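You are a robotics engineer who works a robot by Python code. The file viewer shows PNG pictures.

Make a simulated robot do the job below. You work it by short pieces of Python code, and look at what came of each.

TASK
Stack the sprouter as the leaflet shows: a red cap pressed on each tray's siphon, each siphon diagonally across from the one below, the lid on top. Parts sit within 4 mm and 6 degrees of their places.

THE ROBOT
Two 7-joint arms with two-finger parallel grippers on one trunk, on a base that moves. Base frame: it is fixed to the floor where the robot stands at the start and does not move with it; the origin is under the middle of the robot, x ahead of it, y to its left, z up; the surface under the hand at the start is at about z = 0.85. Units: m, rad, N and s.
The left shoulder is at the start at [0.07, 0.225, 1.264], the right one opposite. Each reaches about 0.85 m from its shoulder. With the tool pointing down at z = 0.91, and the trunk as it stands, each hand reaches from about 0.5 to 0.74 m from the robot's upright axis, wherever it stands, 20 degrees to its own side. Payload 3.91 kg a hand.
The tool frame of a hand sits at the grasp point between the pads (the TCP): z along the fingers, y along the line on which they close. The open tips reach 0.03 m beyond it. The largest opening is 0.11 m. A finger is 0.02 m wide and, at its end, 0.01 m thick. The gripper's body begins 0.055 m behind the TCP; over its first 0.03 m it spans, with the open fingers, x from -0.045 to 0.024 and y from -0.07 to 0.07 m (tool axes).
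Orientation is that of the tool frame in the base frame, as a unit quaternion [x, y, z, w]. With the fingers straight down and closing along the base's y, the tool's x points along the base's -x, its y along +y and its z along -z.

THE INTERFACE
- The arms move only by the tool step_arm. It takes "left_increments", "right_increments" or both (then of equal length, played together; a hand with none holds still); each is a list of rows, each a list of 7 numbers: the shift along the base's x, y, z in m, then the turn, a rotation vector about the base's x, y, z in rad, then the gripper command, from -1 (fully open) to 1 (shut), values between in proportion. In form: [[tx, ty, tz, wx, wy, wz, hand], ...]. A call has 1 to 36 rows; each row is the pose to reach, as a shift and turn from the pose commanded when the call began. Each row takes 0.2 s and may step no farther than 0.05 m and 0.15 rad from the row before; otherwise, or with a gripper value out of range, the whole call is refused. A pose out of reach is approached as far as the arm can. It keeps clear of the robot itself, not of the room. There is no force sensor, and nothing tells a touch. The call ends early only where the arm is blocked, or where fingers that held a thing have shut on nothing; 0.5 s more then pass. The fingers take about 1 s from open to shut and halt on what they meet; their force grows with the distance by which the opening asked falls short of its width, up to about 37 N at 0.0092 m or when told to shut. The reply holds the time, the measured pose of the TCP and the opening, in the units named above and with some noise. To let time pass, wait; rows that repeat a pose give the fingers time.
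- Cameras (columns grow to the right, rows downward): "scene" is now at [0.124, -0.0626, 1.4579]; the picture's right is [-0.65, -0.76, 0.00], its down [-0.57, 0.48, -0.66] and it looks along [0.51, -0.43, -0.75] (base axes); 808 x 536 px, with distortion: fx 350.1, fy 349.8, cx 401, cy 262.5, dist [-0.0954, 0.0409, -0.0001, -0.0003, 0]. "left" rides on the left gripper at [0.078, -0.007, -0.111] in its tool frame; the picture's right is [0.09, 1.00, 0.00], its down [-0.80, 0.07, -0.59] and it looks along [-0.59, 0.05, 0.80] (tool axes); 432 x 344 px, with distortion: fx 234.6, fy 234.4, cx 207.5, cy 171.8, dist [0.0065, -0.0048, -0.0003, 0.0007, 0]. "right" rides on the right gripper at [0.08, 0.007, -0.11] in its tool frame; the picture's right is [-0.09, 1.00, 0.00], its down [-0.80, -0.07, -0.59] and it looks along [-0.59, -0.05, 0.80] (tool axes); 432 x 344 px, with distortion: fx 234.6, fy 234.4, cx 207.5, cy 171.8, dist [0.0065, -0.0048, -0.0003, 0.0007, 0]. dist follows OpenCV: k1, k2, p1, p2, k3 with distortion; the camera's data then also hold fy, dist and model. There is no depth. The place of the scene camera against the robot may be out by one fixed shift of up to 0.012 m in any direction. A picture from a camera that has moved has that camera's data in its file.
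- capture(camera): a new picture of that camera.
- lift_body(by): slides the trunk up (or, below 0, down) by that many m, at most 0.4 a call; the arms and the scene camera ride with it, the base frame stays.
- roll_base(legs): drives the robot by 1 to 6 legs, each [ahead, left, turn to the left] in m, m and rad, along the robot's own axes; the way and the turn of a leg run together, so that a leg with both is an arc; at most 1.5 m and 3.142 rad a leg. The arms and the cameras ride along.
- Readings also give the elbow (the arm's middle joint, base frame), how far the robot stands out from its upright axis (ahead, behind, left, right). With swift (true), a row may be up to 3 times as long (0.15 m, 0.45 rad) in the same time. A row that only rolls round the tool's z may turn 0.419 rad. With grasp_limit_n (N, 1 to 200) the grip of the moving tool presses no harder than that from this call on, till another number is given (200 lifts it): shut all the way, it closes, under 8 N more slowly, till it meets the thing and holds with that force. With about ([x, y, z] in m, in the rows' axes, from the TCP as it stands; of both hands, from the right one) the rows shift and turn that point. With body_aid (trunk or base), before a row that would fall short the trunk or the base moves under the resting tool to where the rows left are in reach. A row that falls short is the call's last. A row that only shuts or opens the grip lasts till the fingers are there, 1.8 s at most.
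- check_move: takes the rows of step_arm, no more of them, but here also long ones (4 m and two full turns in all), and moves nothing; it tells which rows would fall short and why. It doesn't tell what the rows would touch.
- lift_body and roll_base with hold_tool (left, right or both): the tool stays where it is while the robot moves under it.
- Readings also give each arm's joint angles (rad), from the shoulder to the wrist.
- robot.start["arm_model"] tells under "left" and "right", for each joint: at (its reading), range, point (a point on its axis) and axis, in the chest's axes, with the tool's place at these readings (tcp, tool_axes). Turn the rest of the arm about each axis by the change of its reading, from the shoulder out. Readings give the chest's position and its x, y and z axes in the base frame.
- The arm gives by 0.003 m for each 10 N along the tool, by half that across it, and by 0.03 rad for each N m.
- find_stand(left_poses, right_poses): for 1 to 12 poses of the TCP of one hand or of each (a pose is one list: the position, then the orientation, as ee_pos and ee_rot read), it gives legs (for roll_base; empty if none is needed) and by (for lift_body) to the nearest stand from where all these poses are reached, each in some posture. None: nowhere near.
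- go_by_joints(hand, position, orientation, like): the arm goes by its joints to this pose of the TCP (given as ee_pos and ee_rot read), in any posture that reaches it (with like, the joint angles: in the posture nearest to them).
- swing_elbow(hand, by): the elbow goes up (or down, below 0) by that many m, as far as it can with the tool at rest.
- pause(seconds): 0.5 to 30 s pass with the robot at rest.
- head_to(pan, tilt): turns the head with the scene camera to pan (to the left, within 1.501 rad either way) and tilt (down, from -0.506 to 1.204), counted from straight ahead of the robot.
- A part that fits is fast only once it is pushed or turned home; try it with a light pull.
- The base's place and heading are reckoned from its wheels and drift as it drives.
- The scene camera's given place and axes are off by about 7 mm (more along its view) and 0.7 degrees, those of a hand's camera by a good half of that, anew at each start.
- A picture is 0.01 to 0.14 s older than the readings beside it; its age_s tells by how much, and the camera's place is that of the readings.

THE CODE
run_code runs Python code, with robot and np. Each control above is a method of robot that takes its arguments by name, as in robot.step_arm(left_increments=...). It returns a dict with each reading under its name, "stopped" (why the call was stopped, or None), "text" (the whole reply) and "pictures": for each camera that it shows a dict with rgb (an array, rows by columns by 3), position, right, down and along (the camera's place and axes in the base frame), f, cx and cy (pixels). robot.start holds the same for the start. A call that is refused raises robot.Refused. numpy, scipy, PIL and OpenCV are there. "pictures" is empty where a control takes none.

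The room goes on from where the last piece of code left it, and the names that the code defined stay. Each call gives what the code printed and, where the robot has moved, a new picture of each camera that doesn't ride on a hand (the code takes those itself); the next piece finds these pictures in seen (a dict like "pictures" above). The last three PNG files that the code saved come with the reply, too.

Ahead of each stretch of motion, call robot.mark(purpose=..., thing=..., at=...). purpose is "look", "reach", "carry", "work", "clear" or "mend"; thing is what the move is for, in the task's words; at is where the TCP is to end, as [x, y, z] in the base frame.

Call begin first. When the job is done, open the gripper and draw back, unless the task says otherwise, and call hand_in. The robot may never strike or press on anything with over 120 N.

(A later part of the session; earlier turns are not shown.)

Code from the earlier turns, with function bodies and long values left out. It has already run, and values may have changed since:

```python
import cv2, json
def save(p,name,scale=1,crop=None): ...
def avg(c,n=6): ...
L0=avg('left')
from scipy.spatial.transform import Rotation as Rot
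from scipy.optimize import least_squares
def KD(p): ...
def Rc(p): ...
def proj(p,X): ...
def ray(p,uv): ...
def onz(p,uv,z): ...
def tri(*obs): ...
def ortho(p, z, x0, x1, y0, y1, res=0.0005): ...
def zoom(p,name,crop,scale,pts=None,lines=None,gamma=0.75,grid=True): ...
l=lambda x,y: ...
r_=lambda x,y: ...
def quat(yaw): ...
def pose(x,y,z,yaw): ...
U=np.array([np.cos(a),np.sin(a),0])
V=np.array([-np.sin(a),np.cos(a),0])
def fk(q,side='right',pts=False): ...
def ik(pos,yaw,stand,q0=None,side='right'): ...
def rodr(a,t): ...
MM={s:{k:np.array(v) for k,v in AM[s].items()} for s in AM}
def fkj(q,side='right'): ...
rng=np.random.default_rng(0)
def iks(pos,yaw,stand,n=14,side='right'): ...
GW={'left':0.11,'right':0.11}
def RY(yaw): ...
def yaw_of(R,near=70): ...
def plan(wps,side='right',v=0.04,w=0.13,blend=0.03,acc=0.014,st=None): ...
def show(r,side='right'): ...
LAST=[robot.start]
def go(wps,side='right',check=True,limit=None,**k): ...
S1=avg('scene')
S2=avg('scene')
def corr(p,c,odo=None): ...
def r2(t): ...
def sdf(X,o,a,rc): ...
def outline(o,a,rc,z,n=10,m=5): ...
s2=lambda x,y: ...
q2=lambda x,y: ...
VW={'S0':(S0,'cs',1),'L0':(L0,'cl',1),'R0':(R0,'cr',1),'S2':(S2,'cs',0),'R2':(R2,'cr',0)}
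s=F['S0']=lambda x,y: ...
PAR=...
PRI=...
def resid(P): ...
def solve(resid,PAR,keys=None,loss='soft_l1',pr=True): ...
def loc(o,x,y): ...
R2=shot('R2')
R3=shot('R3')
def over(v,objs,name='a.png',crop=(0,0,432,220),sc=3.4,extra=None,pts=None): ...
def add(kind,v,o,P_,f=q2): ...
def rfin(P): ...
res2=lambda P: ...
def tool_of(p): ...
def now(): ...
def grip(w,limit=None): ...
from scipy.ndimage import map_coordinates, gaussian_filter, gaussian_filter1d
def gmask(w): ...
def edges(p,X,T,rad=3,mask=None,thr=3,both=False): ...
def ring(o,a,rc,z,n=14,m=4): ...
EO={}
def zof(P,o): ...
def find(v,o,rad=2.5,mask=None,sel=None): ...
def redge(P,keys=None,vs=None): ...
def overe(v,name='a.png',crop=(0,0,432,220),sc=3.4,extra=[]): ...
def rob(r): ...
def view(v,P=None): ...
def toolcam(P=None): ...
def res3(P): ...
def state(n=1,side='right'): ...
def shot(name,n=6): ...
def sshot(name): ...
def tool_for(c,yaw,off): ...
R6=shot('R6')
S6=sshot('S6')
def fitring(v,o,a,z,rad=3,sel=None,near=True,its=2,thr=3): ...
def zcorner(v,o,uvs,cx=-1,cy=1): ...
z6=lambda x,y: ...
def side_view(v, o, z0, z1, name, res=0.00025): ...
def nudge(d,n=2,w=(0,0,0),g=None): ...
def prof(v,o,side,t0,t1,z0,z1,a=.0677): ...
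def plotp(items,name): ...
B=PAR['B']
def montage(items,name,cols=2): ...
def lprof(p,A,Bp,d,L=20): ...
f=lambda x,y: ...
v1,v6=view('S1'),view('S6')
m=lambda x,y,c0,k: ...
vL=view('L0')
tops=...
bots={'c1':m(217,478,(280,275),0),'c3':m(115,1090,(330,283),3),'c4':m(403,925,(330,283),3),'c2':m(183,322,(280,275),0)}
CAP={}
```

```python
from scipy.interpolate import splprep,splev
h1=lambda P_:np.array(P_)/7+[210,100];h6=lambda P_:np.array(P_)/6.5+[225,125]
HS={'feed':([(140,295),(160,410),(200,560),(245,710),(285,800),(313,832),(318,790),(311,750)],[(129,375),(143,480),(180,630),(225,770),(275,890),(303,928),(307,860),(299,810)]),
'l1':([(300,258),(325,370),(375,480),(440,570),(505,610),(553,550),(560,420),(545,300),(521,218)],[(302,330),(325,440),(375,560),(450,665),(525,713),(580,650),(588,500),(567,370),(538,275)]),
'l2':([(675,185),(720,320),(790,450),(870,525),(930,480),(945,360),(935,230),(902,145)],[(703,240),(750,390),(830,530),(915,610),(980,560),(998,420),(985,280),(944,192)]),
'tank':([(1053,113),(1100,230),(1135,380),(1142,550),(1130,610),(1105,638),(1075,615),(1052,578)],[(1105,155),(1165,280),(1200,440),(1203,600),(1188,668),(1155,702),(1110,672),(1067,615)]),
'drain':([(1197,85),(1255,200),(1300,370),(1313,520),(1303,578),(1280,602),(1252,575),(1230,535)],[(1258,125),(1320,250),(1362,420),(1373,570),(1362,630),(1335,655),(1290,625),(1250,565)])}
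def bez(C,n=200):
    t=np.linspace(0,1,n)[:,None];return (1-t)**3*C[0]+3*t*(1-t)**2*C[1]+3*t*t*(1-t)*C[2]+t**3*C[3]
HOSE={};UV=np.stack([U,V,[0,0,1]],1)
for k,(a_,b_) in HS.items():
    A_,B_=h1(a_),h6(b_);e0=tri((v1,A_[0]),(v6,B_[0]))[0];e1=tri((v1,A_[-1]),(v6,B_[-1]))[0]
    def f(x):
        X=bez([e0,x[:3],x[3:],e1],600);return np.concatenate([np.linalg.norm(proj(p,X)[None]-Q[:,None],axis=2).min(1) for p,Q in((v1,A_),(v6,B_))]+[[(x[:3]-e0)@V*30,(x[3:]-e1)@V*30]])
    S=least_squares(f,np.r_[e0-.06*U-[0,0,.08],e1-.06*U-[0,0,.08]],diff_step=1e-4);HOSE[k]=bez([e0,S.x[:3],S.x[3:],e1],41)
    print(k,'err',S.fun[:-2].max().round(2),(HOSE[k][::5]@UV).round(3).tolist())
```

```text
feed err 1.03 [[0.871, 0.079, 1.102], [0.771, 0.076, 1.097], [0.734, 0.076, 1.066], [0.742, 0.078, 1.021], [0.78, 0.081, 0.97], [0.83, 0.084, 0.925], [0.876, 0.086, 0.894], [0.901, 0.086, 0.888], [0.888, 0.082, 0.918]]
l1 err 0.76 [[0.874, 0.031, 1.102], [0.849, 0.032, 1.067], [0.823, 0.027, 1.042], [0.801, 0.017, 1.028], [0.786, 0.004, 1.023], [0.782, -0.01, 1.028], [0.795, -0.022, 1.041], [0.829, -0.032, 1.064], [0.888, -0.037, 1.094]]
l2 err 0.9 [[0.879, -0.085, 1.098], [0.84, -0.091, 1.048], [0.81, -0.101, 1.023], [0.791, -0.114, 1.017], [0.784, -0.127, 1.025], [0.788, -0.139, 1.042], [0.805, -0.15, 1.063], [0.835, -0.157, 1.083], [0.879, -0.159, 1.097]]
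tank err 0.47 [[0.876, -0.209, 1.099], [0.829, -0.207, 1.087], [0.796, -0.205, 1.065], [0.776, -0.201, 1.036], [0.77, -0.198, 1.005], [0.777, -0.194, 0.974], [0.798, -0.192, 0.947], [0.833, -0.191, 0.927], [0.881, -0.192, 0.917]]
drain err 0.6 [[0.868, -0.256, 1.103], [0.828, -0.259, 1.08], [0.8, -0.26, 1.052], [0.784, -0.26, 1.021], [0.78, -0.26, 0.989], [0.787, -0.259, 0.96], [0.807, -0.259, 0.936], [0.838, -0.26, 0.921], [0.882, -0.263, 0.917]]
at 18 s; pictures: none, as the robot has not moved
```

```python
Hh=(HOSE['tank']+HOSE['drain'])/2@UV;Hh[:,1]=0.081;HOSE['feed']=Hh@UV.T
c=toolcam()
def onx(uv,x=0.0098):
    c=toolcam();d=ray(c,uv);return c['position']+d*((x-c['position'][0])/d[:,0])[:,None]
print((onx(np.array([[1030,140],[1068,292],[1148,303],[1200,490],[1235,560],[1312,775]])/10+[140,110])-[0,.0287/2,0]).round(4))
print('siphon top/bottom in tool',[ (onz(view('R4'),q2(*x),z)).round(4) for x,z in(((264,652),.878),((293,618),.863))])
def box(x0,x1,y0,y1,z0,z1):
    a=[[x0,y0],[x1,y0],[x1,y1],[x0,y1],[x0,y0]];return [np.c_[a,[z]*5] for z in(z0,z1)]+[np.array([[*q,z0],[*q,z1]]) for q in a[:4]]
def circ(r,z,c=(0,0),n=40):t=np.linspace(0,2*np.pi,n);return np.c_[c[0]+r*np.cos(t),c[1]+r*np.sin(t),np.full(n,z)]
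GM=box(-.045,.024,-.07,.07,-.055,-.085)+box(-.04,.03,-.065,.065,-.075,-.11)+box(.07,.11,-.012,.026,-.10,-.14)+[circ(.04,-.12),circ(.04,-.15),circ(.05,-.19),circ(.05,-.23)]
def gover(sv,rv,name,crop,sc):
    p=view(sv);zoom(p,name,crop,sc,lines=[proj(p,rv['tp']+g@rv['tR'].T) for g in GM],gamma=.6)
gover('S2',R2,'a.png',(480,0,700,240),4.5);gover('S3',R3,'b.png',(380,130,560,380),4.2);gover('S6',R6,'c.png',(490,80,660,280),5)
```

```text
[[ 0.0098  0.0108  0.0235]
 [ 0.0098  0.0105  0.0034]
 [ 0.0098  0.0148  0.0014]
 [ 0.0098  0.0143 -0.0177]
 [ 0.0098  0.0149 -0.0238]
 [ 0.0098  0.0151 -0.0397]]
siphon top/bottom in tool [array([[ 0.568 , -0.3021,  0.878 ]]), array([[ 0.5692, -0.3003,  0.863 ]])]
at 18 s; pictures: a.png, b.png, c.png
```

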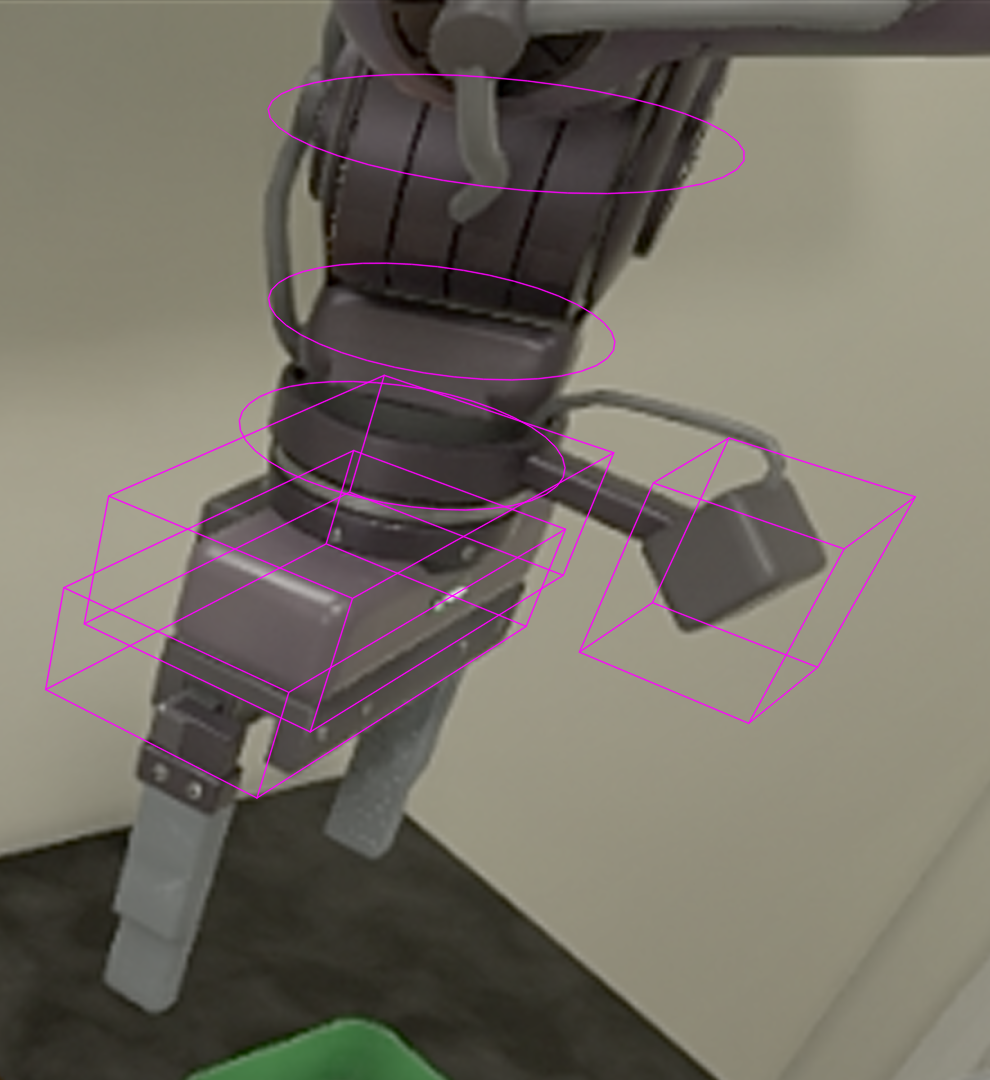

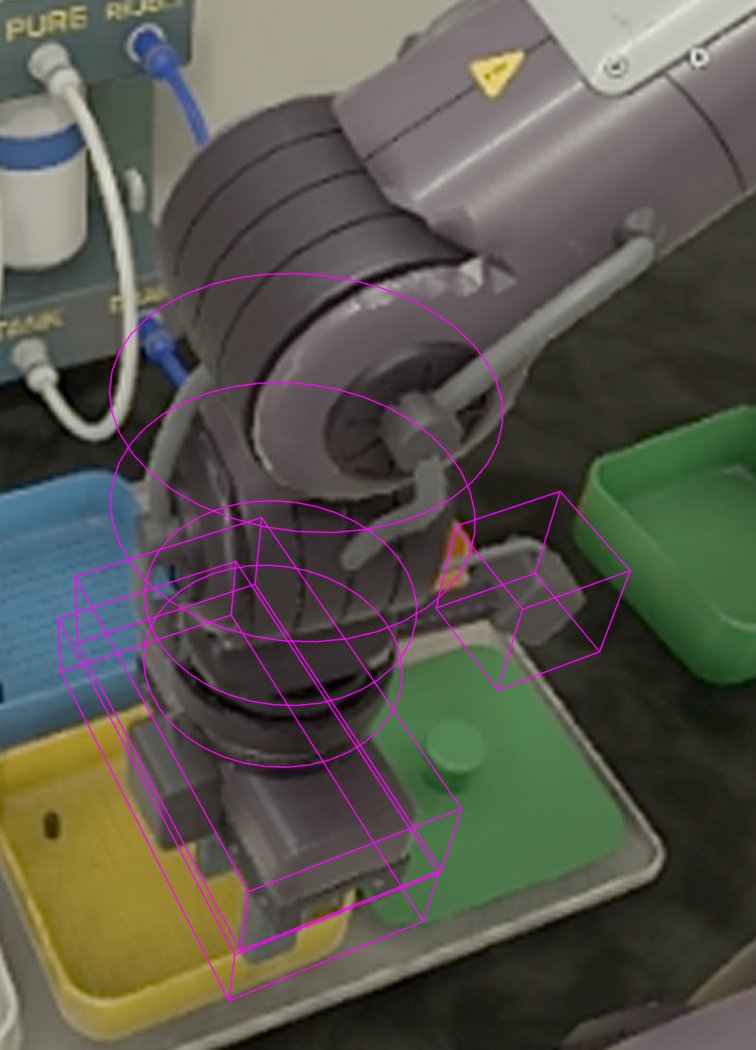

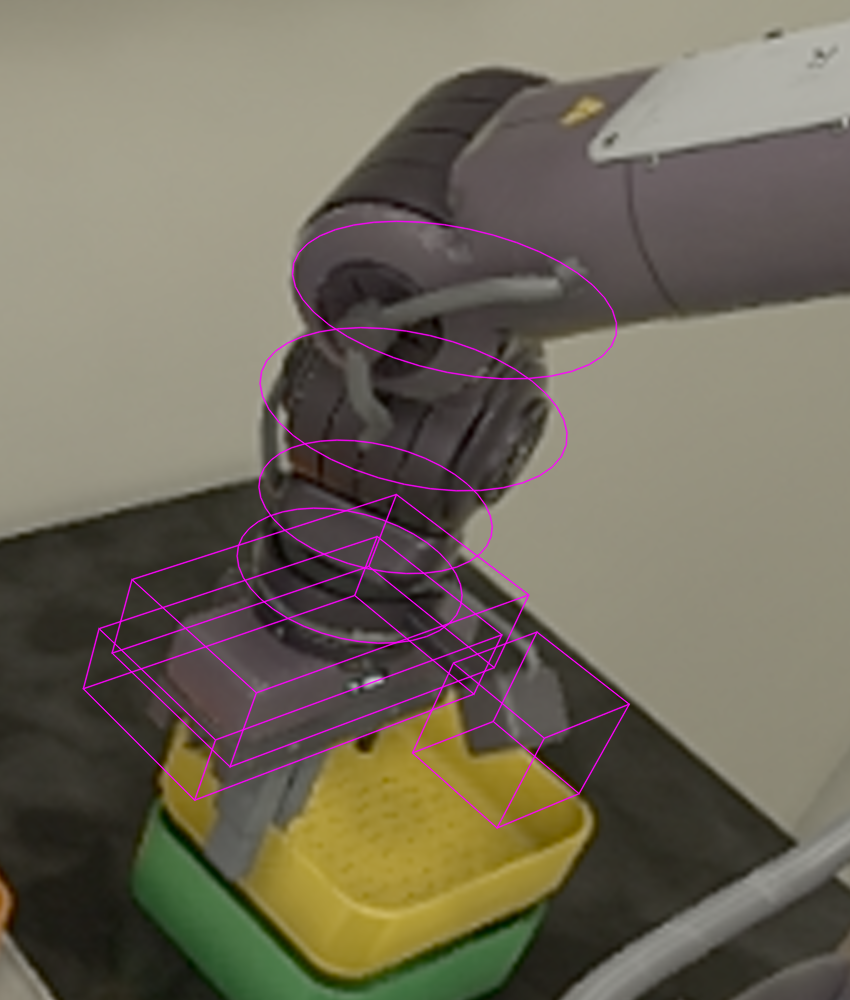

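```python
G=lambda w:float(np.clip(1-w/0.055,-1,1))
def run(rows,limit=None,check=True):
    rows=[[float(x) for x in r] for r in rows]
    if check:
        c=robot.check_move(right_increments=rows);print(len(rows),'rows; check:',c['text'][:500])
        if check=='only' or 'every row is in reach' not in c['text']:return None
    r=robot.step_arm(right_increments=rows,**({'grasp_limit_n':limit} if limit else {}));GW['right']=(1-rows[-1][6])*.055;LAST.append(r);show(r);return r
c3=np.array([0.6675,-0.2398]);p0=state()[0]
path=[((p0[0],p0[1],0.995),-15.6,.02),((*(c3-.05*U[:2]-.12*V[:2]),0.985),-17,.028),((*c3,0.945),-19,.03)]
GW['right']=.018;run(plan(path),check='only')
robot.mark(purpose='clear',thing='yellow tray',at=[float(p0[0]),float(p0[1]),0.995])
run([[0,0,.0055,0,0,0,1],[0,0,.0055,0,0,0,G(.019)]],check=False)
robot.mark(purpose='reach',thing='red cap',at=[0.6675,-0.2398,0.892])
run(plan(path))
R9=shot('R9');S9=sshot('S9')
plotp([(v+' left',prof(v,B,90,.025,.046,.84,.96)) for v in('S7','S9')]+[(v+' front',prof(v,B,180,-.04,.04,.84,.96)) for v in('S7','S9')],'a.png')
over('R9','','b.png',extra=[circ(.0075,z,CAP[k]) for k in CAP for z in(.855,.875)]);zoom(S9,'c.png',(505,205,620,300),9)
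```

```text
16 rows; check: right hand would fall short: row 16 (row 16: joint 1, 2, 7 at its end (1 is at the shoulder); short by 0.008 m and 0.0 rad; another posture of the arm reaches the last pose; with body_aid the robot looks for a place from which the rows are in reach)
t 19.4 pos [0.4821, -0.6333, 0.938] yaw -15.63 tilt [0.0025 0.0037] w 0.0192 q [0.003, 1.927, -0.639, 1.625, -0.923, 0.323, 1.887] chest [0.1662, -0.0361, 1.2636] stop None
16 rows; check: right hand would fall short: row 16 (row 16: joint 1, 2, 7 at its end (1 is at the shoulder); short by 0.005 m and 0.0 rad; another posture of the arm reaches the last pose; with body_aid the robot looks for a place from which the rows are in reach)
R9 tool [ 0.4816 -0.6334  0.938 ] yaw -15.56 tilt [0.0023 0.0047]
at 19 s; pictures: scene, a.png, b.png, c.png
```

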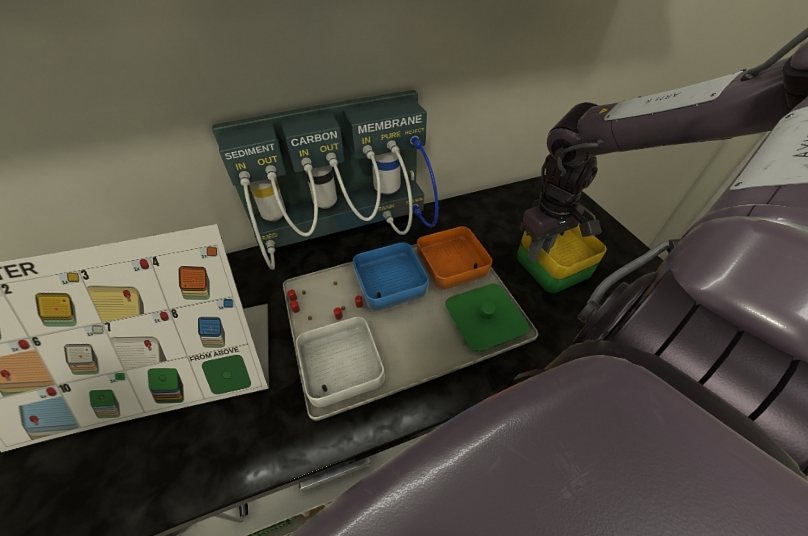

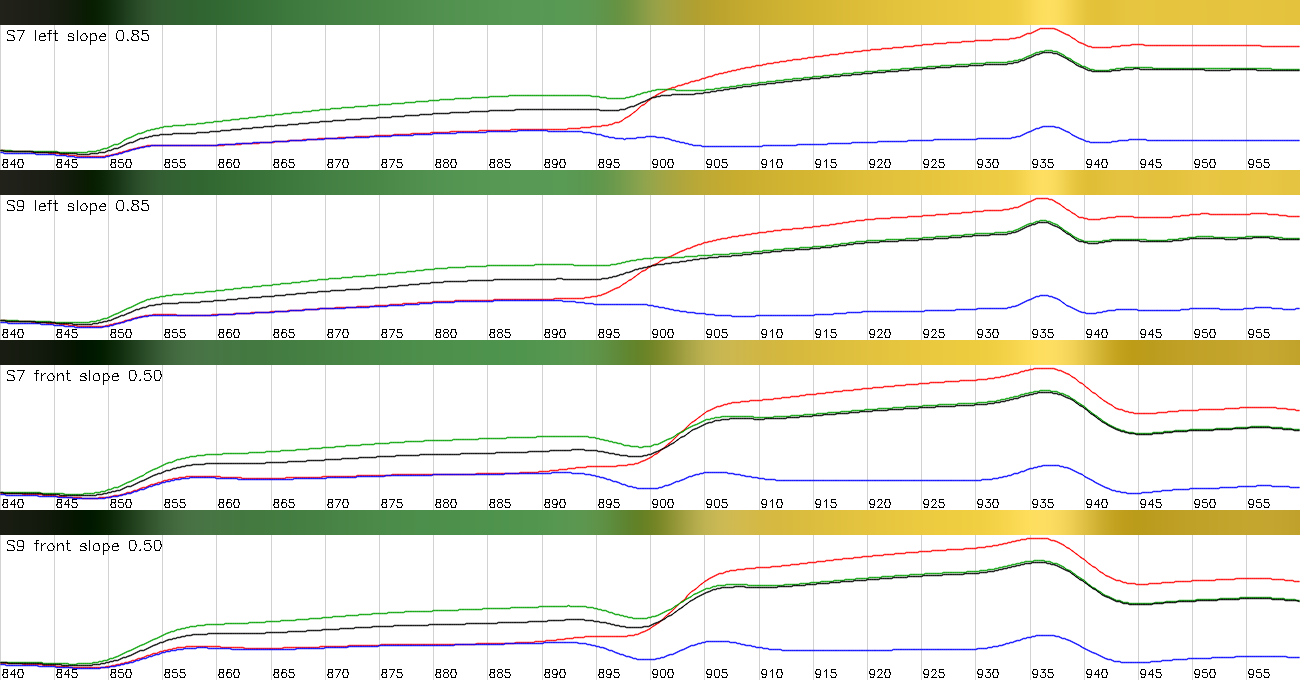

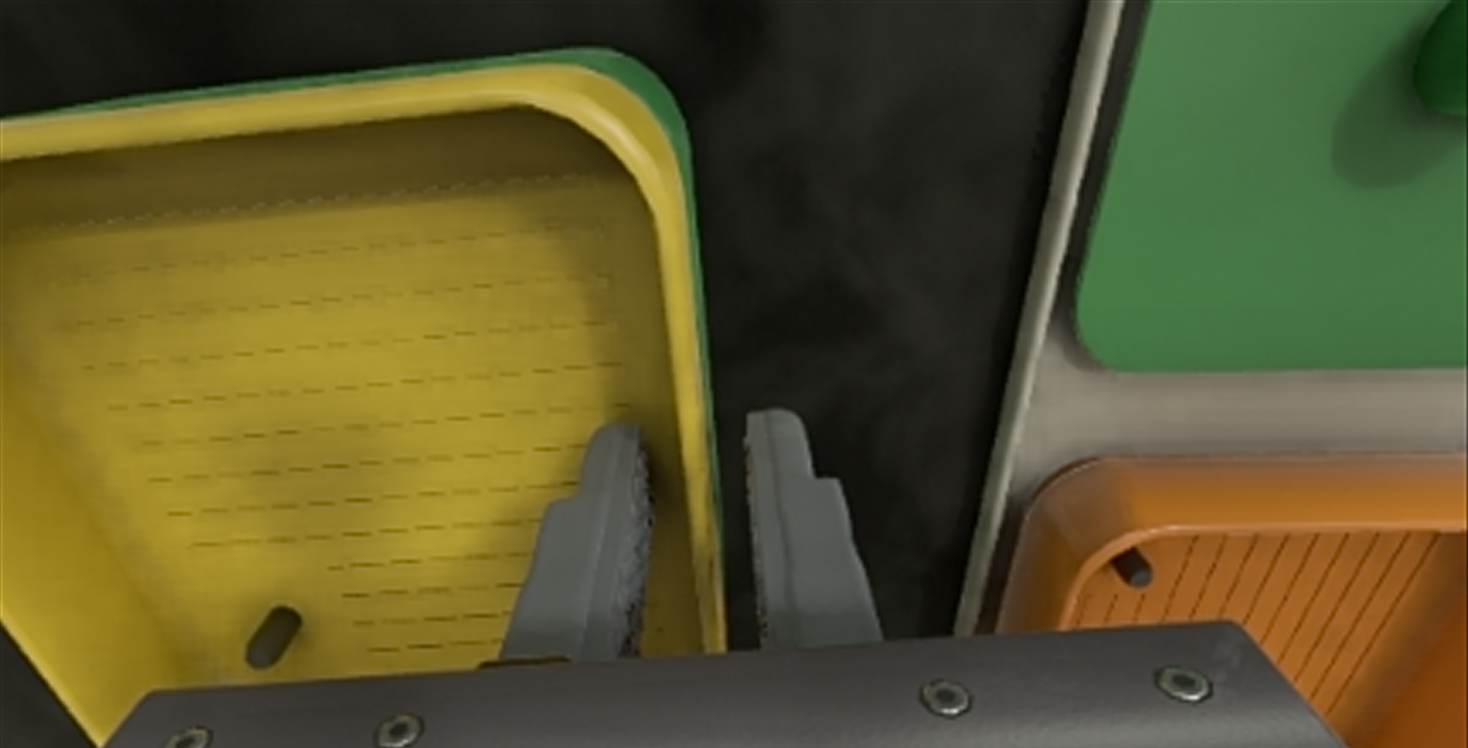

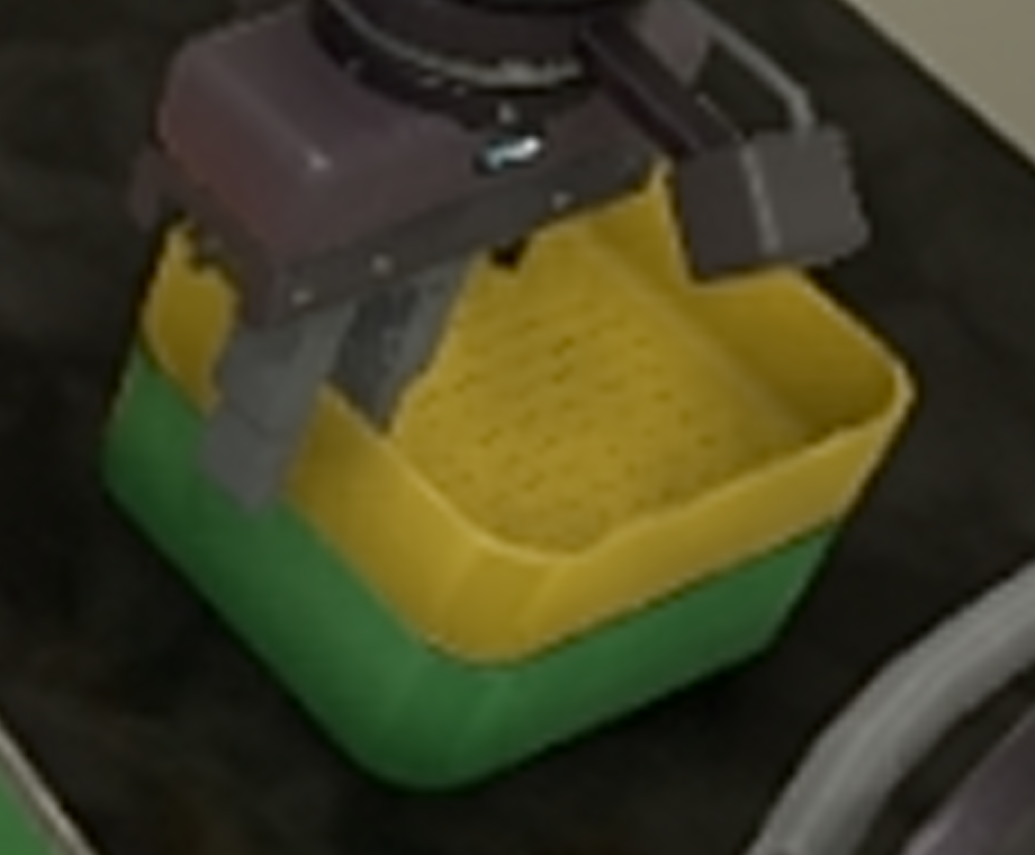

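```python
p0=state()[0]
for yw in(-8,0,15,30):
    path=[((p0[0],p0[1],0.995),-15.6,.02),((*(c3-.05*U[:2]-.12*V[:2]),0.985),yw,.028),((*c3,0.945),yw,.03)]
    print(yw);run(plan(path+[((*c3,.89),yw,.03),((*c3,.96),yw,.03),((.488,-.745,.99),-15,.03),((.488,-.745,.935),-15,.03)],v=.048),check='only')
```

```text
-8
29 rows; check: right hand would fall short: row 13, 14 (row 13: joint 1, 2 at its end (1 is at the shoulder); short by 0.028 m and 0.0 rad; another posture of the arm reaches the last pose; with body_aid the robot looks for a place from which the rows are in reach)
0
29 rows; check: right hand would fall short: row 13, 14 (row 13: joint 1, 2 at its end (1 is at the shoulder); short by 0.028 m and 0.0 rad; another posture of the arm reaches the last pose; with body_aid the robot looks for a place from which the rows are in reach)
15
29 rows; check: right hand would fall short: row 13, 14 (row 13: joint 1, 2 at its end (1 is at the shoulder); short by 0.028 m and 0.0 rad; another posture of the arm reaches the last pose; with body_aid the robot looks for a place from which the rows are in reach)
30
29 rows; check: right hand would fall short: row 13, 14 (row 13: joint 1, 2 at its end (1 is at the shoulder); short by 0.028 m and 0.0 rad; another posture of the arm reaches the last pose; with body_aid the robot looks for a place from which the rows are in reach)
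at 19 s; pictures: scene
```

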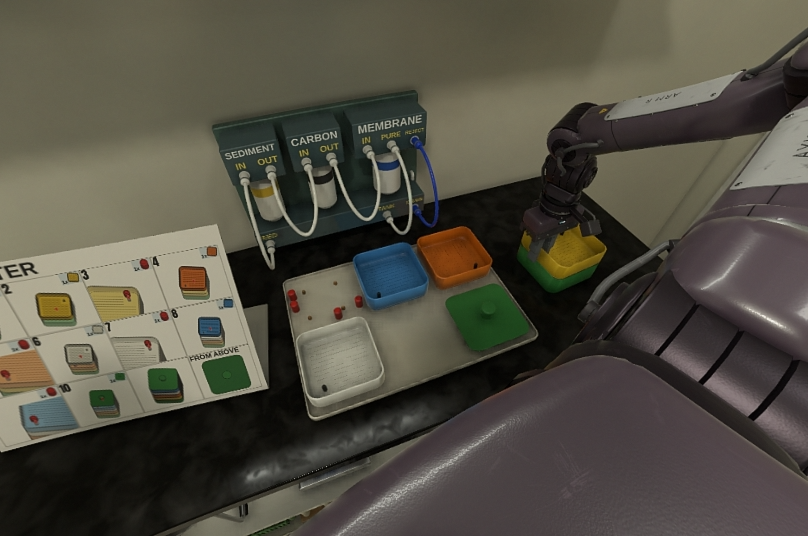

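```python
def RT(yaw,tilt=0): return RY(yaw)*Rot.from_euler('y',-tilt,degrees=True)   # tilt>0: body leans to the camera's side
print(RT(0,30).as_matrix().round(2))
def ik1(pos,R,z,n=10,xy=(0.1665,-0.035)):
    pc=np.array(pos)-[*xy,z]+[-.0033,.0035,.003];Rt=R.as_matrix();rg=MM['right']['range'].copy();rg[6]=[-20,20];rg[1,0]=1.58;out=[]
    for k in range(n):
        q=np.array([rng.uniform(-1.1,.5),rng.uniform(1.8,2.5),rng.uniform(-.6,.6),1.5,-1,0.3,1.5])
        for it in range(60):
            T,Rr,J,Ps=fkj(q);E=Rt@Rr.T;e=np.r_[pc-T,Rot.from_matrix(E).as_rotvec()]
            if np.abs(e).max()<5e-4: out.append(np.r_[q,Ps[3,2]]);break
            for rep in range(2):
                dq=J.T@np.linalg.solve(J@J.T+1e-4*np.eye(6),e);lock=((q<=rg[:,0])&(dq<0))|((q>=rg[:,1])&(dq>0))
                if not lock.any():break
                J=J*~lock
            dq*=min(1,0.4/(np.abs(dq).max()+1e-9));q=np.clip(q+dq,rg[:,0],rg[:,1])
    return np.array(out)
def capT(c,R): return np.r_[c[:2],.869]-R.apply([0,0,.022])
T_={'c3':((*c3,.892),RT(0)),'c4':((*CAP['c4'][:2],.892),RT(70)),'c1':(capT(CAP['c1'],RT(10,30)),RT(10,30)),'c2':(capT(CAP['c2'],RT(10,35)),RT(10,35)),'W':((*loc('W',0,-.066),.902),RT(160)),'U':((*loc('U',0,.066),.902),RT(-20)),'O':((*loc('O',-.066,0),.902),RT(70)),
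'sBR1':((*loc('B',.038,-.038),.935),RT(-15)),'sBR3h':((*loc('B',.038,-.038),1.065),RT(-15)),'sFL4h':((*loc('B',-.038,.038),1.10),RT(-15)),'T4h':((*loc('B',0,.066),1.075),RT(-15)),'lid':((*loc('B',0,0),1.13),RT(-15))}
for k,(p,R) in T_.items():
    print(k,end=': ')
    for z in(1.264,1.22,1.18,1.14):
        o=ik1(p,R,z,6);print(z,len(o),(o[:,6].min().round(2),o[:,6].max().round(2)) if len(o) else '',end=' | ')
    print()
```

```text
[[-0.87  0.    0.5 ]
 [ 0.    1.    0.  ]
 [-0.5   0.   -0.87]]
c3: 1.264 0  | 1.22 0  | 1.18 6 (np.float64(2.65), np.float64(2.65)) | 1.14 6 (np.float64(2.64), np.float64(2.65)) | 
c4: 1.264 0  | 1.22 6 (np.float64(1.4), np.float64(1.4)) | 1.18 6 (np.float64(1.38), np.float64(1.41)) | 1.14 6 (np.float64(1.39), np.float64(1.4)) | 
c1: 1.264 0  | 1.22 0  | 1.18 6 (np.float64(2.58), np.float64(2.59)) | 1.14 6 (np.float64(2.62), np.float64(2.63)) | 
c2: 1.264 0  | 1.22 0  | 1.18 6 (np.float64(2.52), np.float64(2.53)) | 1.14 6 (np.float64(2.55), np.float64(2.58)) | 
W: 1.264 6 (np.float64(0.05), np.float64(0.08)) | 1.22 6 (np.float64(0.09), np.float64(0.12)) | 1.18 6 (np.float64(0.06), np.float64(0.14)) | 1.14 6 (np.float64(0.12), np.float64(0.15)) | 
U: 1.264 0  | 1.22 6 (np.float64(2.78), np.float64(2.86)) | 1.18 6 (np.float64(2.78), np.float64(2.84)) | 1.14 6 (np.float64(2.72), np.float64(2.84)) | 
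O: 1.264 6 (np.float64(0.75), np.float64(0.94)) | 1.22 6 (np.float64(0.71), np.float64(0.87)) | 1.18 6 (np.float64(0.7), np.float64(0.93)) | 1.14 6 (np.float64(0.72), np.float64(0.95)) | 
sBR1: 1.264 6 (np.float64(1.42), np.float64(1.71)) | 1.22 6 (np.float64(1.33), np.float64(1.55)) | 1.18 6 (np.float64(1.29), np.float64(1.36)) | 1.14 6 (np.float64(1.3), np.float64(1.57)) | 
sBR3h: 1.264 6 (np.float64(1.31), np.float64(1.5)) | 1.22 6 (np.float64(1.33), np.float64(1.57)) | 1.18 6 (np.float64(1.26), np.float64(1.63)) | 1.14 6 (np.float64(1.23), np.float64(1.58)) | 
sFL4h: 1.264 6 (np.float64(1.61), np.float64(1.86)) | 1.22 6 (np.float64(1.59), np.float64(1.73)) | 1.18 6 (np.float64(1.55), np.float64(1.69)) | 1.14 6 (np.float64(1.49), np.float64(1.62)) | 
T4h: 1.264 6 (np.float64(1.7), np.float64(1.89)) | 1.22 6 (np.float64(1.69), np.float64(1.83)) | 1.18 6 (np.float64(1.66), np.float64(1.89)) | 1.14 6 (np.float64(1.61), np.float64(1.85)) | 
lid: 1.264 6 (np.float64(1.46), np.float64(1.75)) | 1.22 6 (np.float64(1.42), np.float64(1.59)) | 1.18 6 (np.float64(1.36), np.float64(1.43)) | 1.14 6 (np.float64(1.27), np.float64(1.49)) |
at 19 s; pictures: none, as the robot has not moved
```

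```python
p0=state()[0]
r=run(plan([((p0[0],p0[1],0.995),-15.6,.02),((*c3,1.055),-3,.03)],v=.048))
if r:
    r=robot.lift_body(by=-0.11);LAST.append(r);show(r)
    R9=shot('R9');S9=sshot('S9')
    over('R9','UW','b.png',extra=[circ(.0075,z,CAP[k]) for k in CAP for z in(.855,.875)]);zoom(R9,'c.png',(0,0,432,220),3.4)
```

```text
14 rows; check: every row is in reach
t 23.2 pos [0.6696, -0.2393, 1.0555] yaw -3.09 tilt [-0.0002 -0.006 ] w 0.0292 q [-0.916, 2.546, 0.831, 1.752, -1.141, 0.454, 2.686] chest [0.1672, -0.0333, 1.2637] stop None
t 25.1 pos [0.668, -0.2401, 0.9441] yaw -3.09 tilt [-0.0002 -0.008 ] w 0.0292 q [-0.92, 2.548, 0.834, 1.749, -1.143, 0.454, 2.683] chest [0.1671, -0.0337, 1.1537] stop None
R9 tool [ 0.6682 -0.2401  0.9443] yaw -3.13 tilt [-0.001  -0.0064]
at 25 s; pictures: scene, b.png, c.png
```

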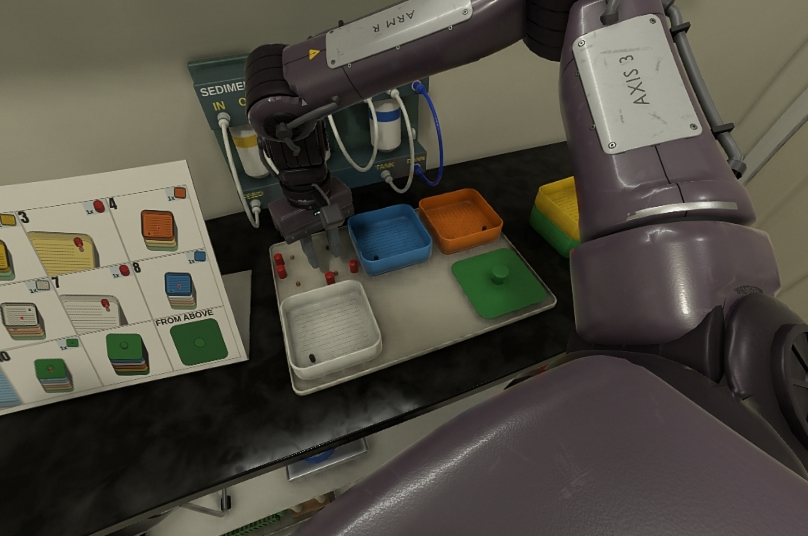

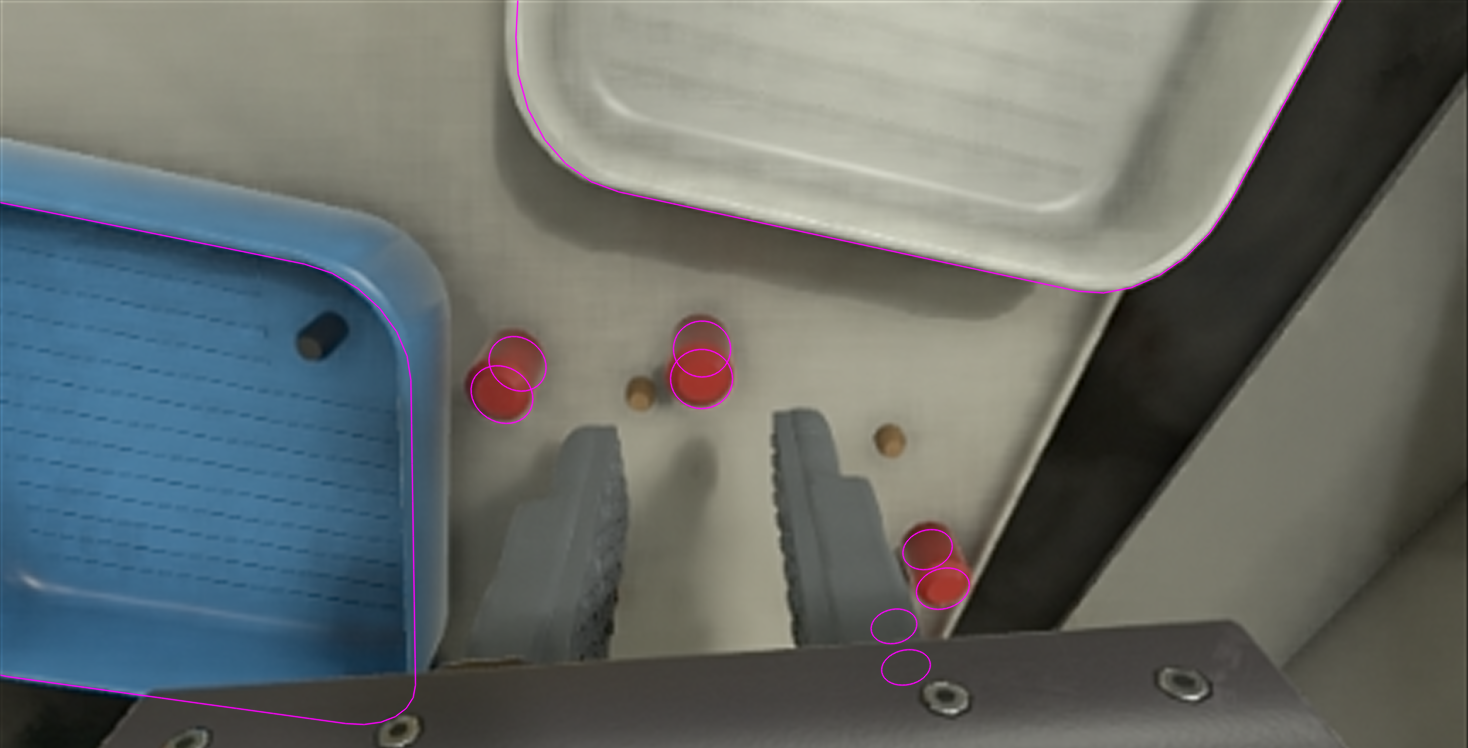

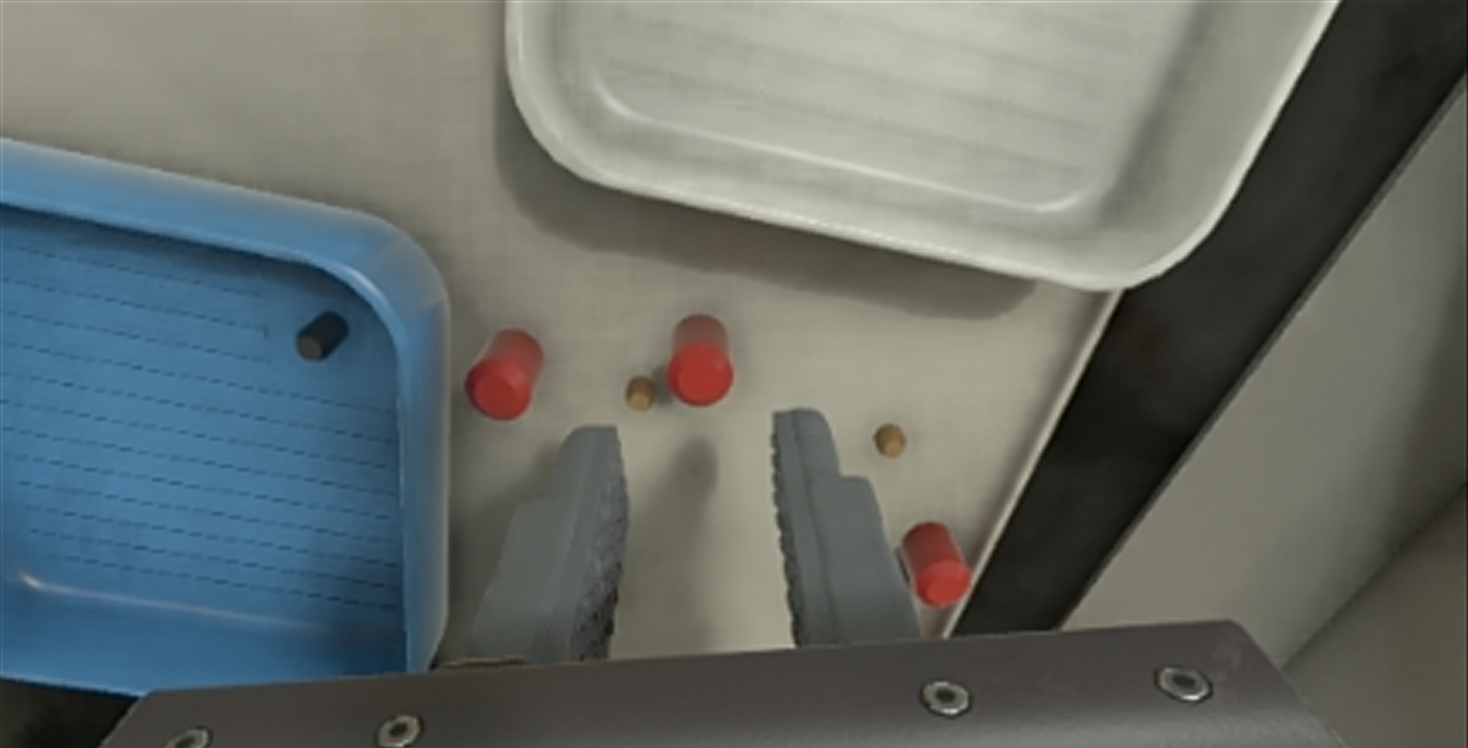

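```python
ANG=np.linspace(0,2*np.pi,240,endpoint=False);DIRS=np.c_[np.cos(ANG),np.sin(ANG)]
def hulld(uv,q): return (q@DIRS.T-(uv@DIRS.T).max(0)).max(1)
def hull(uv,n=50):
    h=cv2.convexHull(uv.astype(np.float32))[:,0].astype(float);h=np.r_[h,h[:1]];s_=np.r_[0,np.cumsum(np.linalg.norm(np.diff(h,axis=0),axis=1))]
    t=np.linspace(0,s_[-1],n+1);return np.c_[np.interp(t,s_,h[:,0]),np.interp(t,s_,h[:,1])]
def capm(c,z0,r=.008,h=.022,ch=.002): return np.r_[circ(r,z0,c),circ(r,z0+h-ch,c),circ(r-ch,z0+h,c)]
def sil(p,X,rad=2.5,n=40,mask=None,thr=4,sel=None):
    H=hull(proj(p,X),n)[:-1];t=np.roll(H,-1,0)-np.roll(H,1,0);t/=np.linalg.norm(t,axis=1,keepdims=True);N=t[:,::-1]*[1,-1]
    im=np.asarray(p['rgb'],float);Y=im@[.299,.587,.114];ch=[Y,(im[...,2]-Y)*0.5,(im[...,0]-Y)*0.5];ss=np.arange(-rad-2,rad+2.01,.1);out=[]
    for i in range(len(H)):
        if mask is not None and mask[int(H[i,1]),int(H[i,0])]:continue
        if sel is not None and not sel(H[i]):continue
        Gd=H[i]+ss[:,None,None]*N[i]+np.array([-.5,0,.5])[None,:,None]*t[i]
        g=np.sqrt(sum(gaussian_filter1d(map_coordinates(c,[Gd[...,1],Gd[...,0]],order=1,mode='nearest').mean(1),5,order=1)**2 for c in ch))[20:-20]*10;j=g.argmax()
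        if 0<j<len(g)-1 and g[j]>thr:out.append(H[i]+ss[j+20]*N[i])
    return np.array(out).reshape(-1,2)
def addview(v):PAR['d'+v]=np.zeros(6);PRI['d'+v]=np.array([.0006]*3+[.0015]*3)
addview('R9')
for o in'UW':find('R9',o,3.5)
for o in'OUWD':find('S9',o,1.5)
addview('S9');addview('S6');addview('S2')
for o in'OUWD':EO.pop(('S7',o))
add('pt','R9','seed4',(640,394));add('pt','R9','seed2',(890,440))
for k in CAP:PAR[k]=CAP[k][:2].copy()
PAR['cap']=np.array([.854,.008,.022,.002]);PRI0={'cap':(np.array([.854,.008,.022,.002]),np.array([.01,.002,.004,.0005]))}
CO={}
def findcap(v,k,rad=2.5):
    p=view(v);CO[v,k]=sil(p,capm(PAR[k],*PAR['cap']),rad,40 if 'w' in p else 20,gmask(p['w']) if 'w' in p else None)
def res4(P):
    vs={v:view(v,P) for v in {v for v,k in CO}}
    return np.concatenate([res3(P)]+[(P[k]-a)/b for k,(a,b) in PRI0.items()]+[.6*rob(hulld(proj(vs[v],capm(P[k],*P['cap'])),e)/.35) for (v,k),e in CO.items() if len(e)])
for it in range(2):
    for v in('R9','S9','S6'):
        for k in('c1','c3','c4')+(('c2',) if v[0]=='S' else ()):findcap(v,k,2.5 if it==0 else 1.5)
    S=solve(res4,PAR,loss='linear',pr=False)
for k in['cs','cr','kcr','dim','cap','c1','c2','c3','c4','seed4','dR9','dS9','U','W','O','B']:print(k,PAR[k].round(4))
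p=view('R9');zoom(R9,'a.png',(80,80,230,135),9,lines=[hull(proj(p,capm(PAR[k],*PAR['cap']))) for k in('c3','c4')]);zoom(R9,'b.png',(80,80,230,135),9)
```

```text
cs [ 0.0031  0.0155 -0.0061  0.0136 -0.0137  0.0084]
cr [ 0.0019  0.0066 -0.0032  0.0044 -0.0026 -0.0012]
kcr [ 0.0024 -0.5803 -0.396 ]
dim [0.066  0.0201 0.8968 0.897  0.0673 0.8618]
cap [0.8542 0.0075 0.0243 0.002 ]
c1 [ 0.7385 -0.1806]
c2 [ 0.7679 -0.1907]
c3 [ 0.6661 -0.2399]
c4 [ 0.6628 -0.2889]
seed4 [ 0.6759 -0.2575  0.8583]
dR9 [ 0.      0.0005  0.0004 -0.0001  0.0003  0.0008]
dS9 [ 0.     -0.      0.0002  0.0002 -0.0009  0.0003]
U [  0.6688  -0.3777 -19.6553]
W [  0.5714  -0.1829 -19.6187]
O [  0.6187  -0.5175 -19.7096]
B [  0.4619  -0.6965 -15.5556]
at 25 s; pictures: a.png, b.png
```

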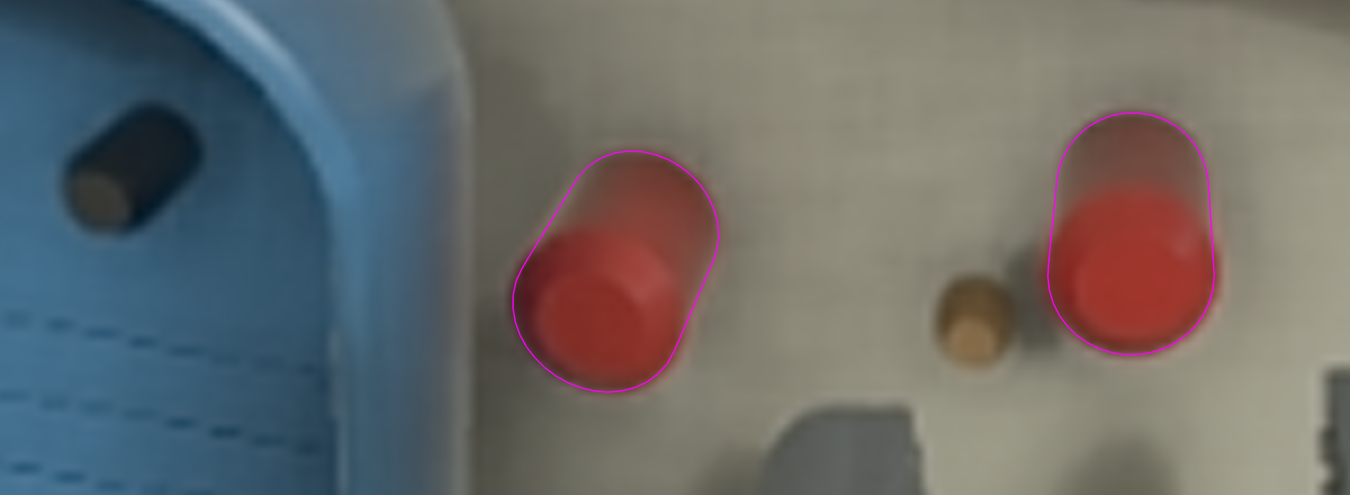

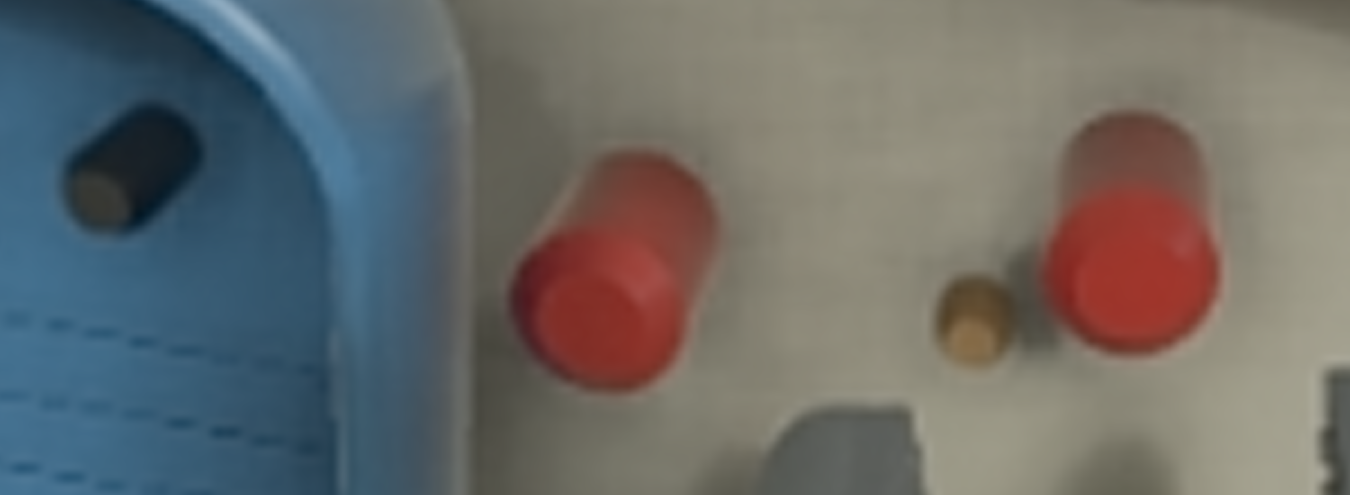

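```python
def adj(v):
    # how far the fit moved this view's tool point from its reading
    a=view(v);p=VW[v][0];b=corr(p,PAR['cr']);x=(p['tp']+p['tR']@[0,0,.04]-b['position'])@Rc(b);return a['position']+Rc(a)@x-(b['position']+Rc(b)@x)
print(adj('R9'))
t=PAR['c3']-adj('R9')[:2]
r=run(plan([((*t,0.92),-3,.026),((*t,0.8945),-3,.024)],acc=.008,v=.02,blend=.01))
R10=shot('R10');p=view('R10');zoom(R10,'a.png',(130,90,290,200),8,lines=[hull(proj(p,capm(PAR[k],*PAR['cap']))) for k in('c3','c4')])
```

```text
[ 0.00066439 -0.00002455  0.00002624]
5 rows; check: every row is in reach
t 26.6 pos [0.6646, -0.2391, 0.8942] yaw -3.21 tilt [-0.0039  0.0021] w 0.0237 q [-1.018, 2.555, 0.803, 1.751, -1.063, 0.367, 2.709] chest [0.1673, -0.0337, 1.1537] stop None
R10 tool [ 0.6647 -0.2403  0.894 ] yaw -3.21 tilt [-0.0042  0.0017]
at 27 s; pictures: scene, a.png
```

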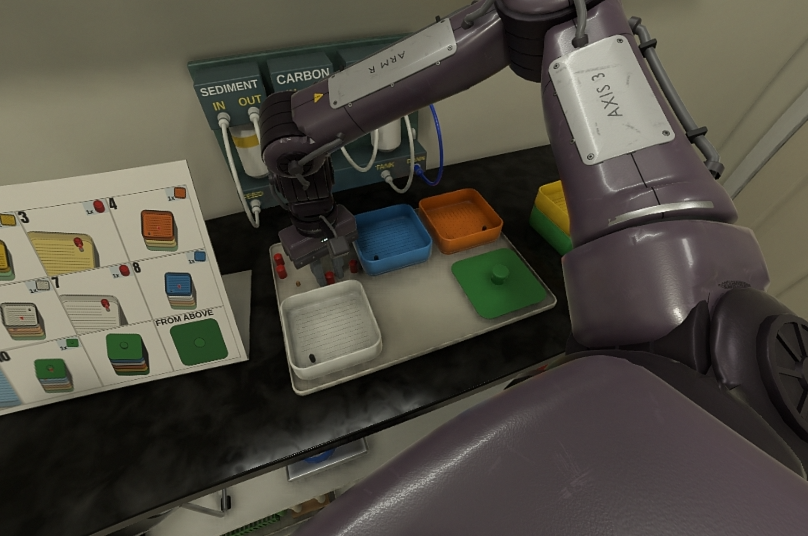

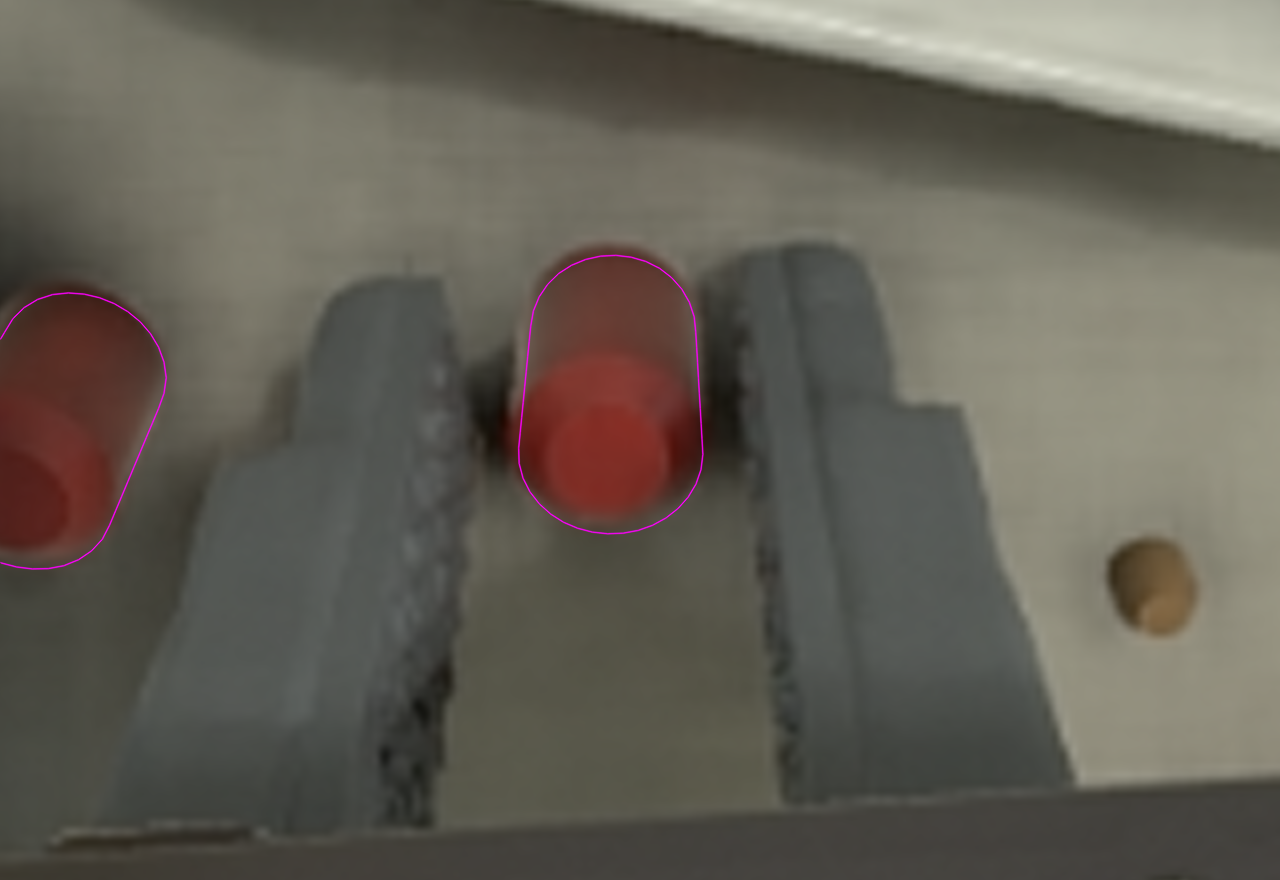

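```python
r=grip(0.0);R11=shot('R11')
def capm(c,z0,r=.008,h=.022,ch=.004,rt=.005): return np.r_[circ(r,z0,c),circ(r,z0+h-ch,c),circ(rt,z0+h,c)]
PAR['cap']=np.array([.854,.008,.023,.004,.005]);PRI0['cap']=(np.array([.854,.008,.022,.004,.005]),np.array([.01,.001,.004,.001,.0003]))
addview('R10');find('R10','W',4);find('R10','U',4)
# centres of the flat tops and near points of the chamfer's lower edge
z8=lambda x,y:np.array([130+x/8,90+y/8]);z9=lambda x,y:np.array([80+x/9,80+y/9])
TOP=[('R10','c3',z8(606,461)),('R9','c3',z9(1131,290)),('R9','c4',z9(590,322))];CHF=[('R10','c3',z8(606,354)),('R9','c3',z9(1131,187))]
def res5(P):
    o=[res4(P)];z0,r,h,ch,rt=P['cap']
    for v,k,uv in TOP:o.append((proj(view(v,P),[*P[k],z0+h])[0]-uv)/.25)
    for v,k,uv in CHF:o.append(hulld(proj(view(v,P),circ(r,z0+h-ch,P[k])),uv[None])/.25)
    return np.concatenate(o)
for it in range(2):
    for k in('c3','c4'):findcap('R10',k,2.5 if it==0 else 1.5)
    S=solve(res5,PAR,loss='linear',pr=False)
for k in['cr','kcr','dim','cap','c1','c2','c3','c4','dR9','dR10','fin']:print(k,PAR[k].round(4))
p=view('R10');zoom(R10,'a.png',(110,90,270,200),8,lines=list(proj(p,capm(PAR['c3'],*PAR['cap'])).reshape(3,-1,2))+list(proj(p,capm(PAR['c4'],*PAR['cap'])).reshape(3,-1,2)))
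zoom(R11,'b.png',(110,90,270,200),8,lines=list(proj(p,capm(PAR['c3'],*PAR['cap'])).reshape(3,-1,2)))
```

```text
t 27.2 pos [0.6649, -0.2392, 0.8942] yaw -3.21 tilt [-0.0039  0.0041] w 0.0147 q [-1.019, 2.557, 0.801, 1.747, -1.065, 0.368, 2.707] chest [0.1672, -0.0336, 1.1537] stop None
R11 tool [ 0.6651 -0.2404  0.894 ] yaw -3.21 tilt [-0.0048  0.0033]
cr [ 0.0019  0.0066 -0.0031  0.0048 -0.0027 -0.0016]
kcr [ 0.002  -0.539  -0.4085]
dim [0.0659 0.02   0.8971 0.8975 0.0673 0.8621]
cap [0.8551 0.0078 0.0239 0.0033 0.0049]
c1 [ 0.738  -0.1808]
c2 [ 0.7676 -0.1909]
c3 [ 0.6658 -0.24  ]
c4 [ 0.6622 -0.2891]
dR9 [-0.0001  0.0004  0.0001  0.0006  0.0001  0.0008]
dR10 [ 0.0002  0.0003  0.0005 -0.0009 -0.0001 -0.0006]
fin [0.0098 0.0301 0.0008]
at 27 s; pictures: scene, a.png, b.png
```

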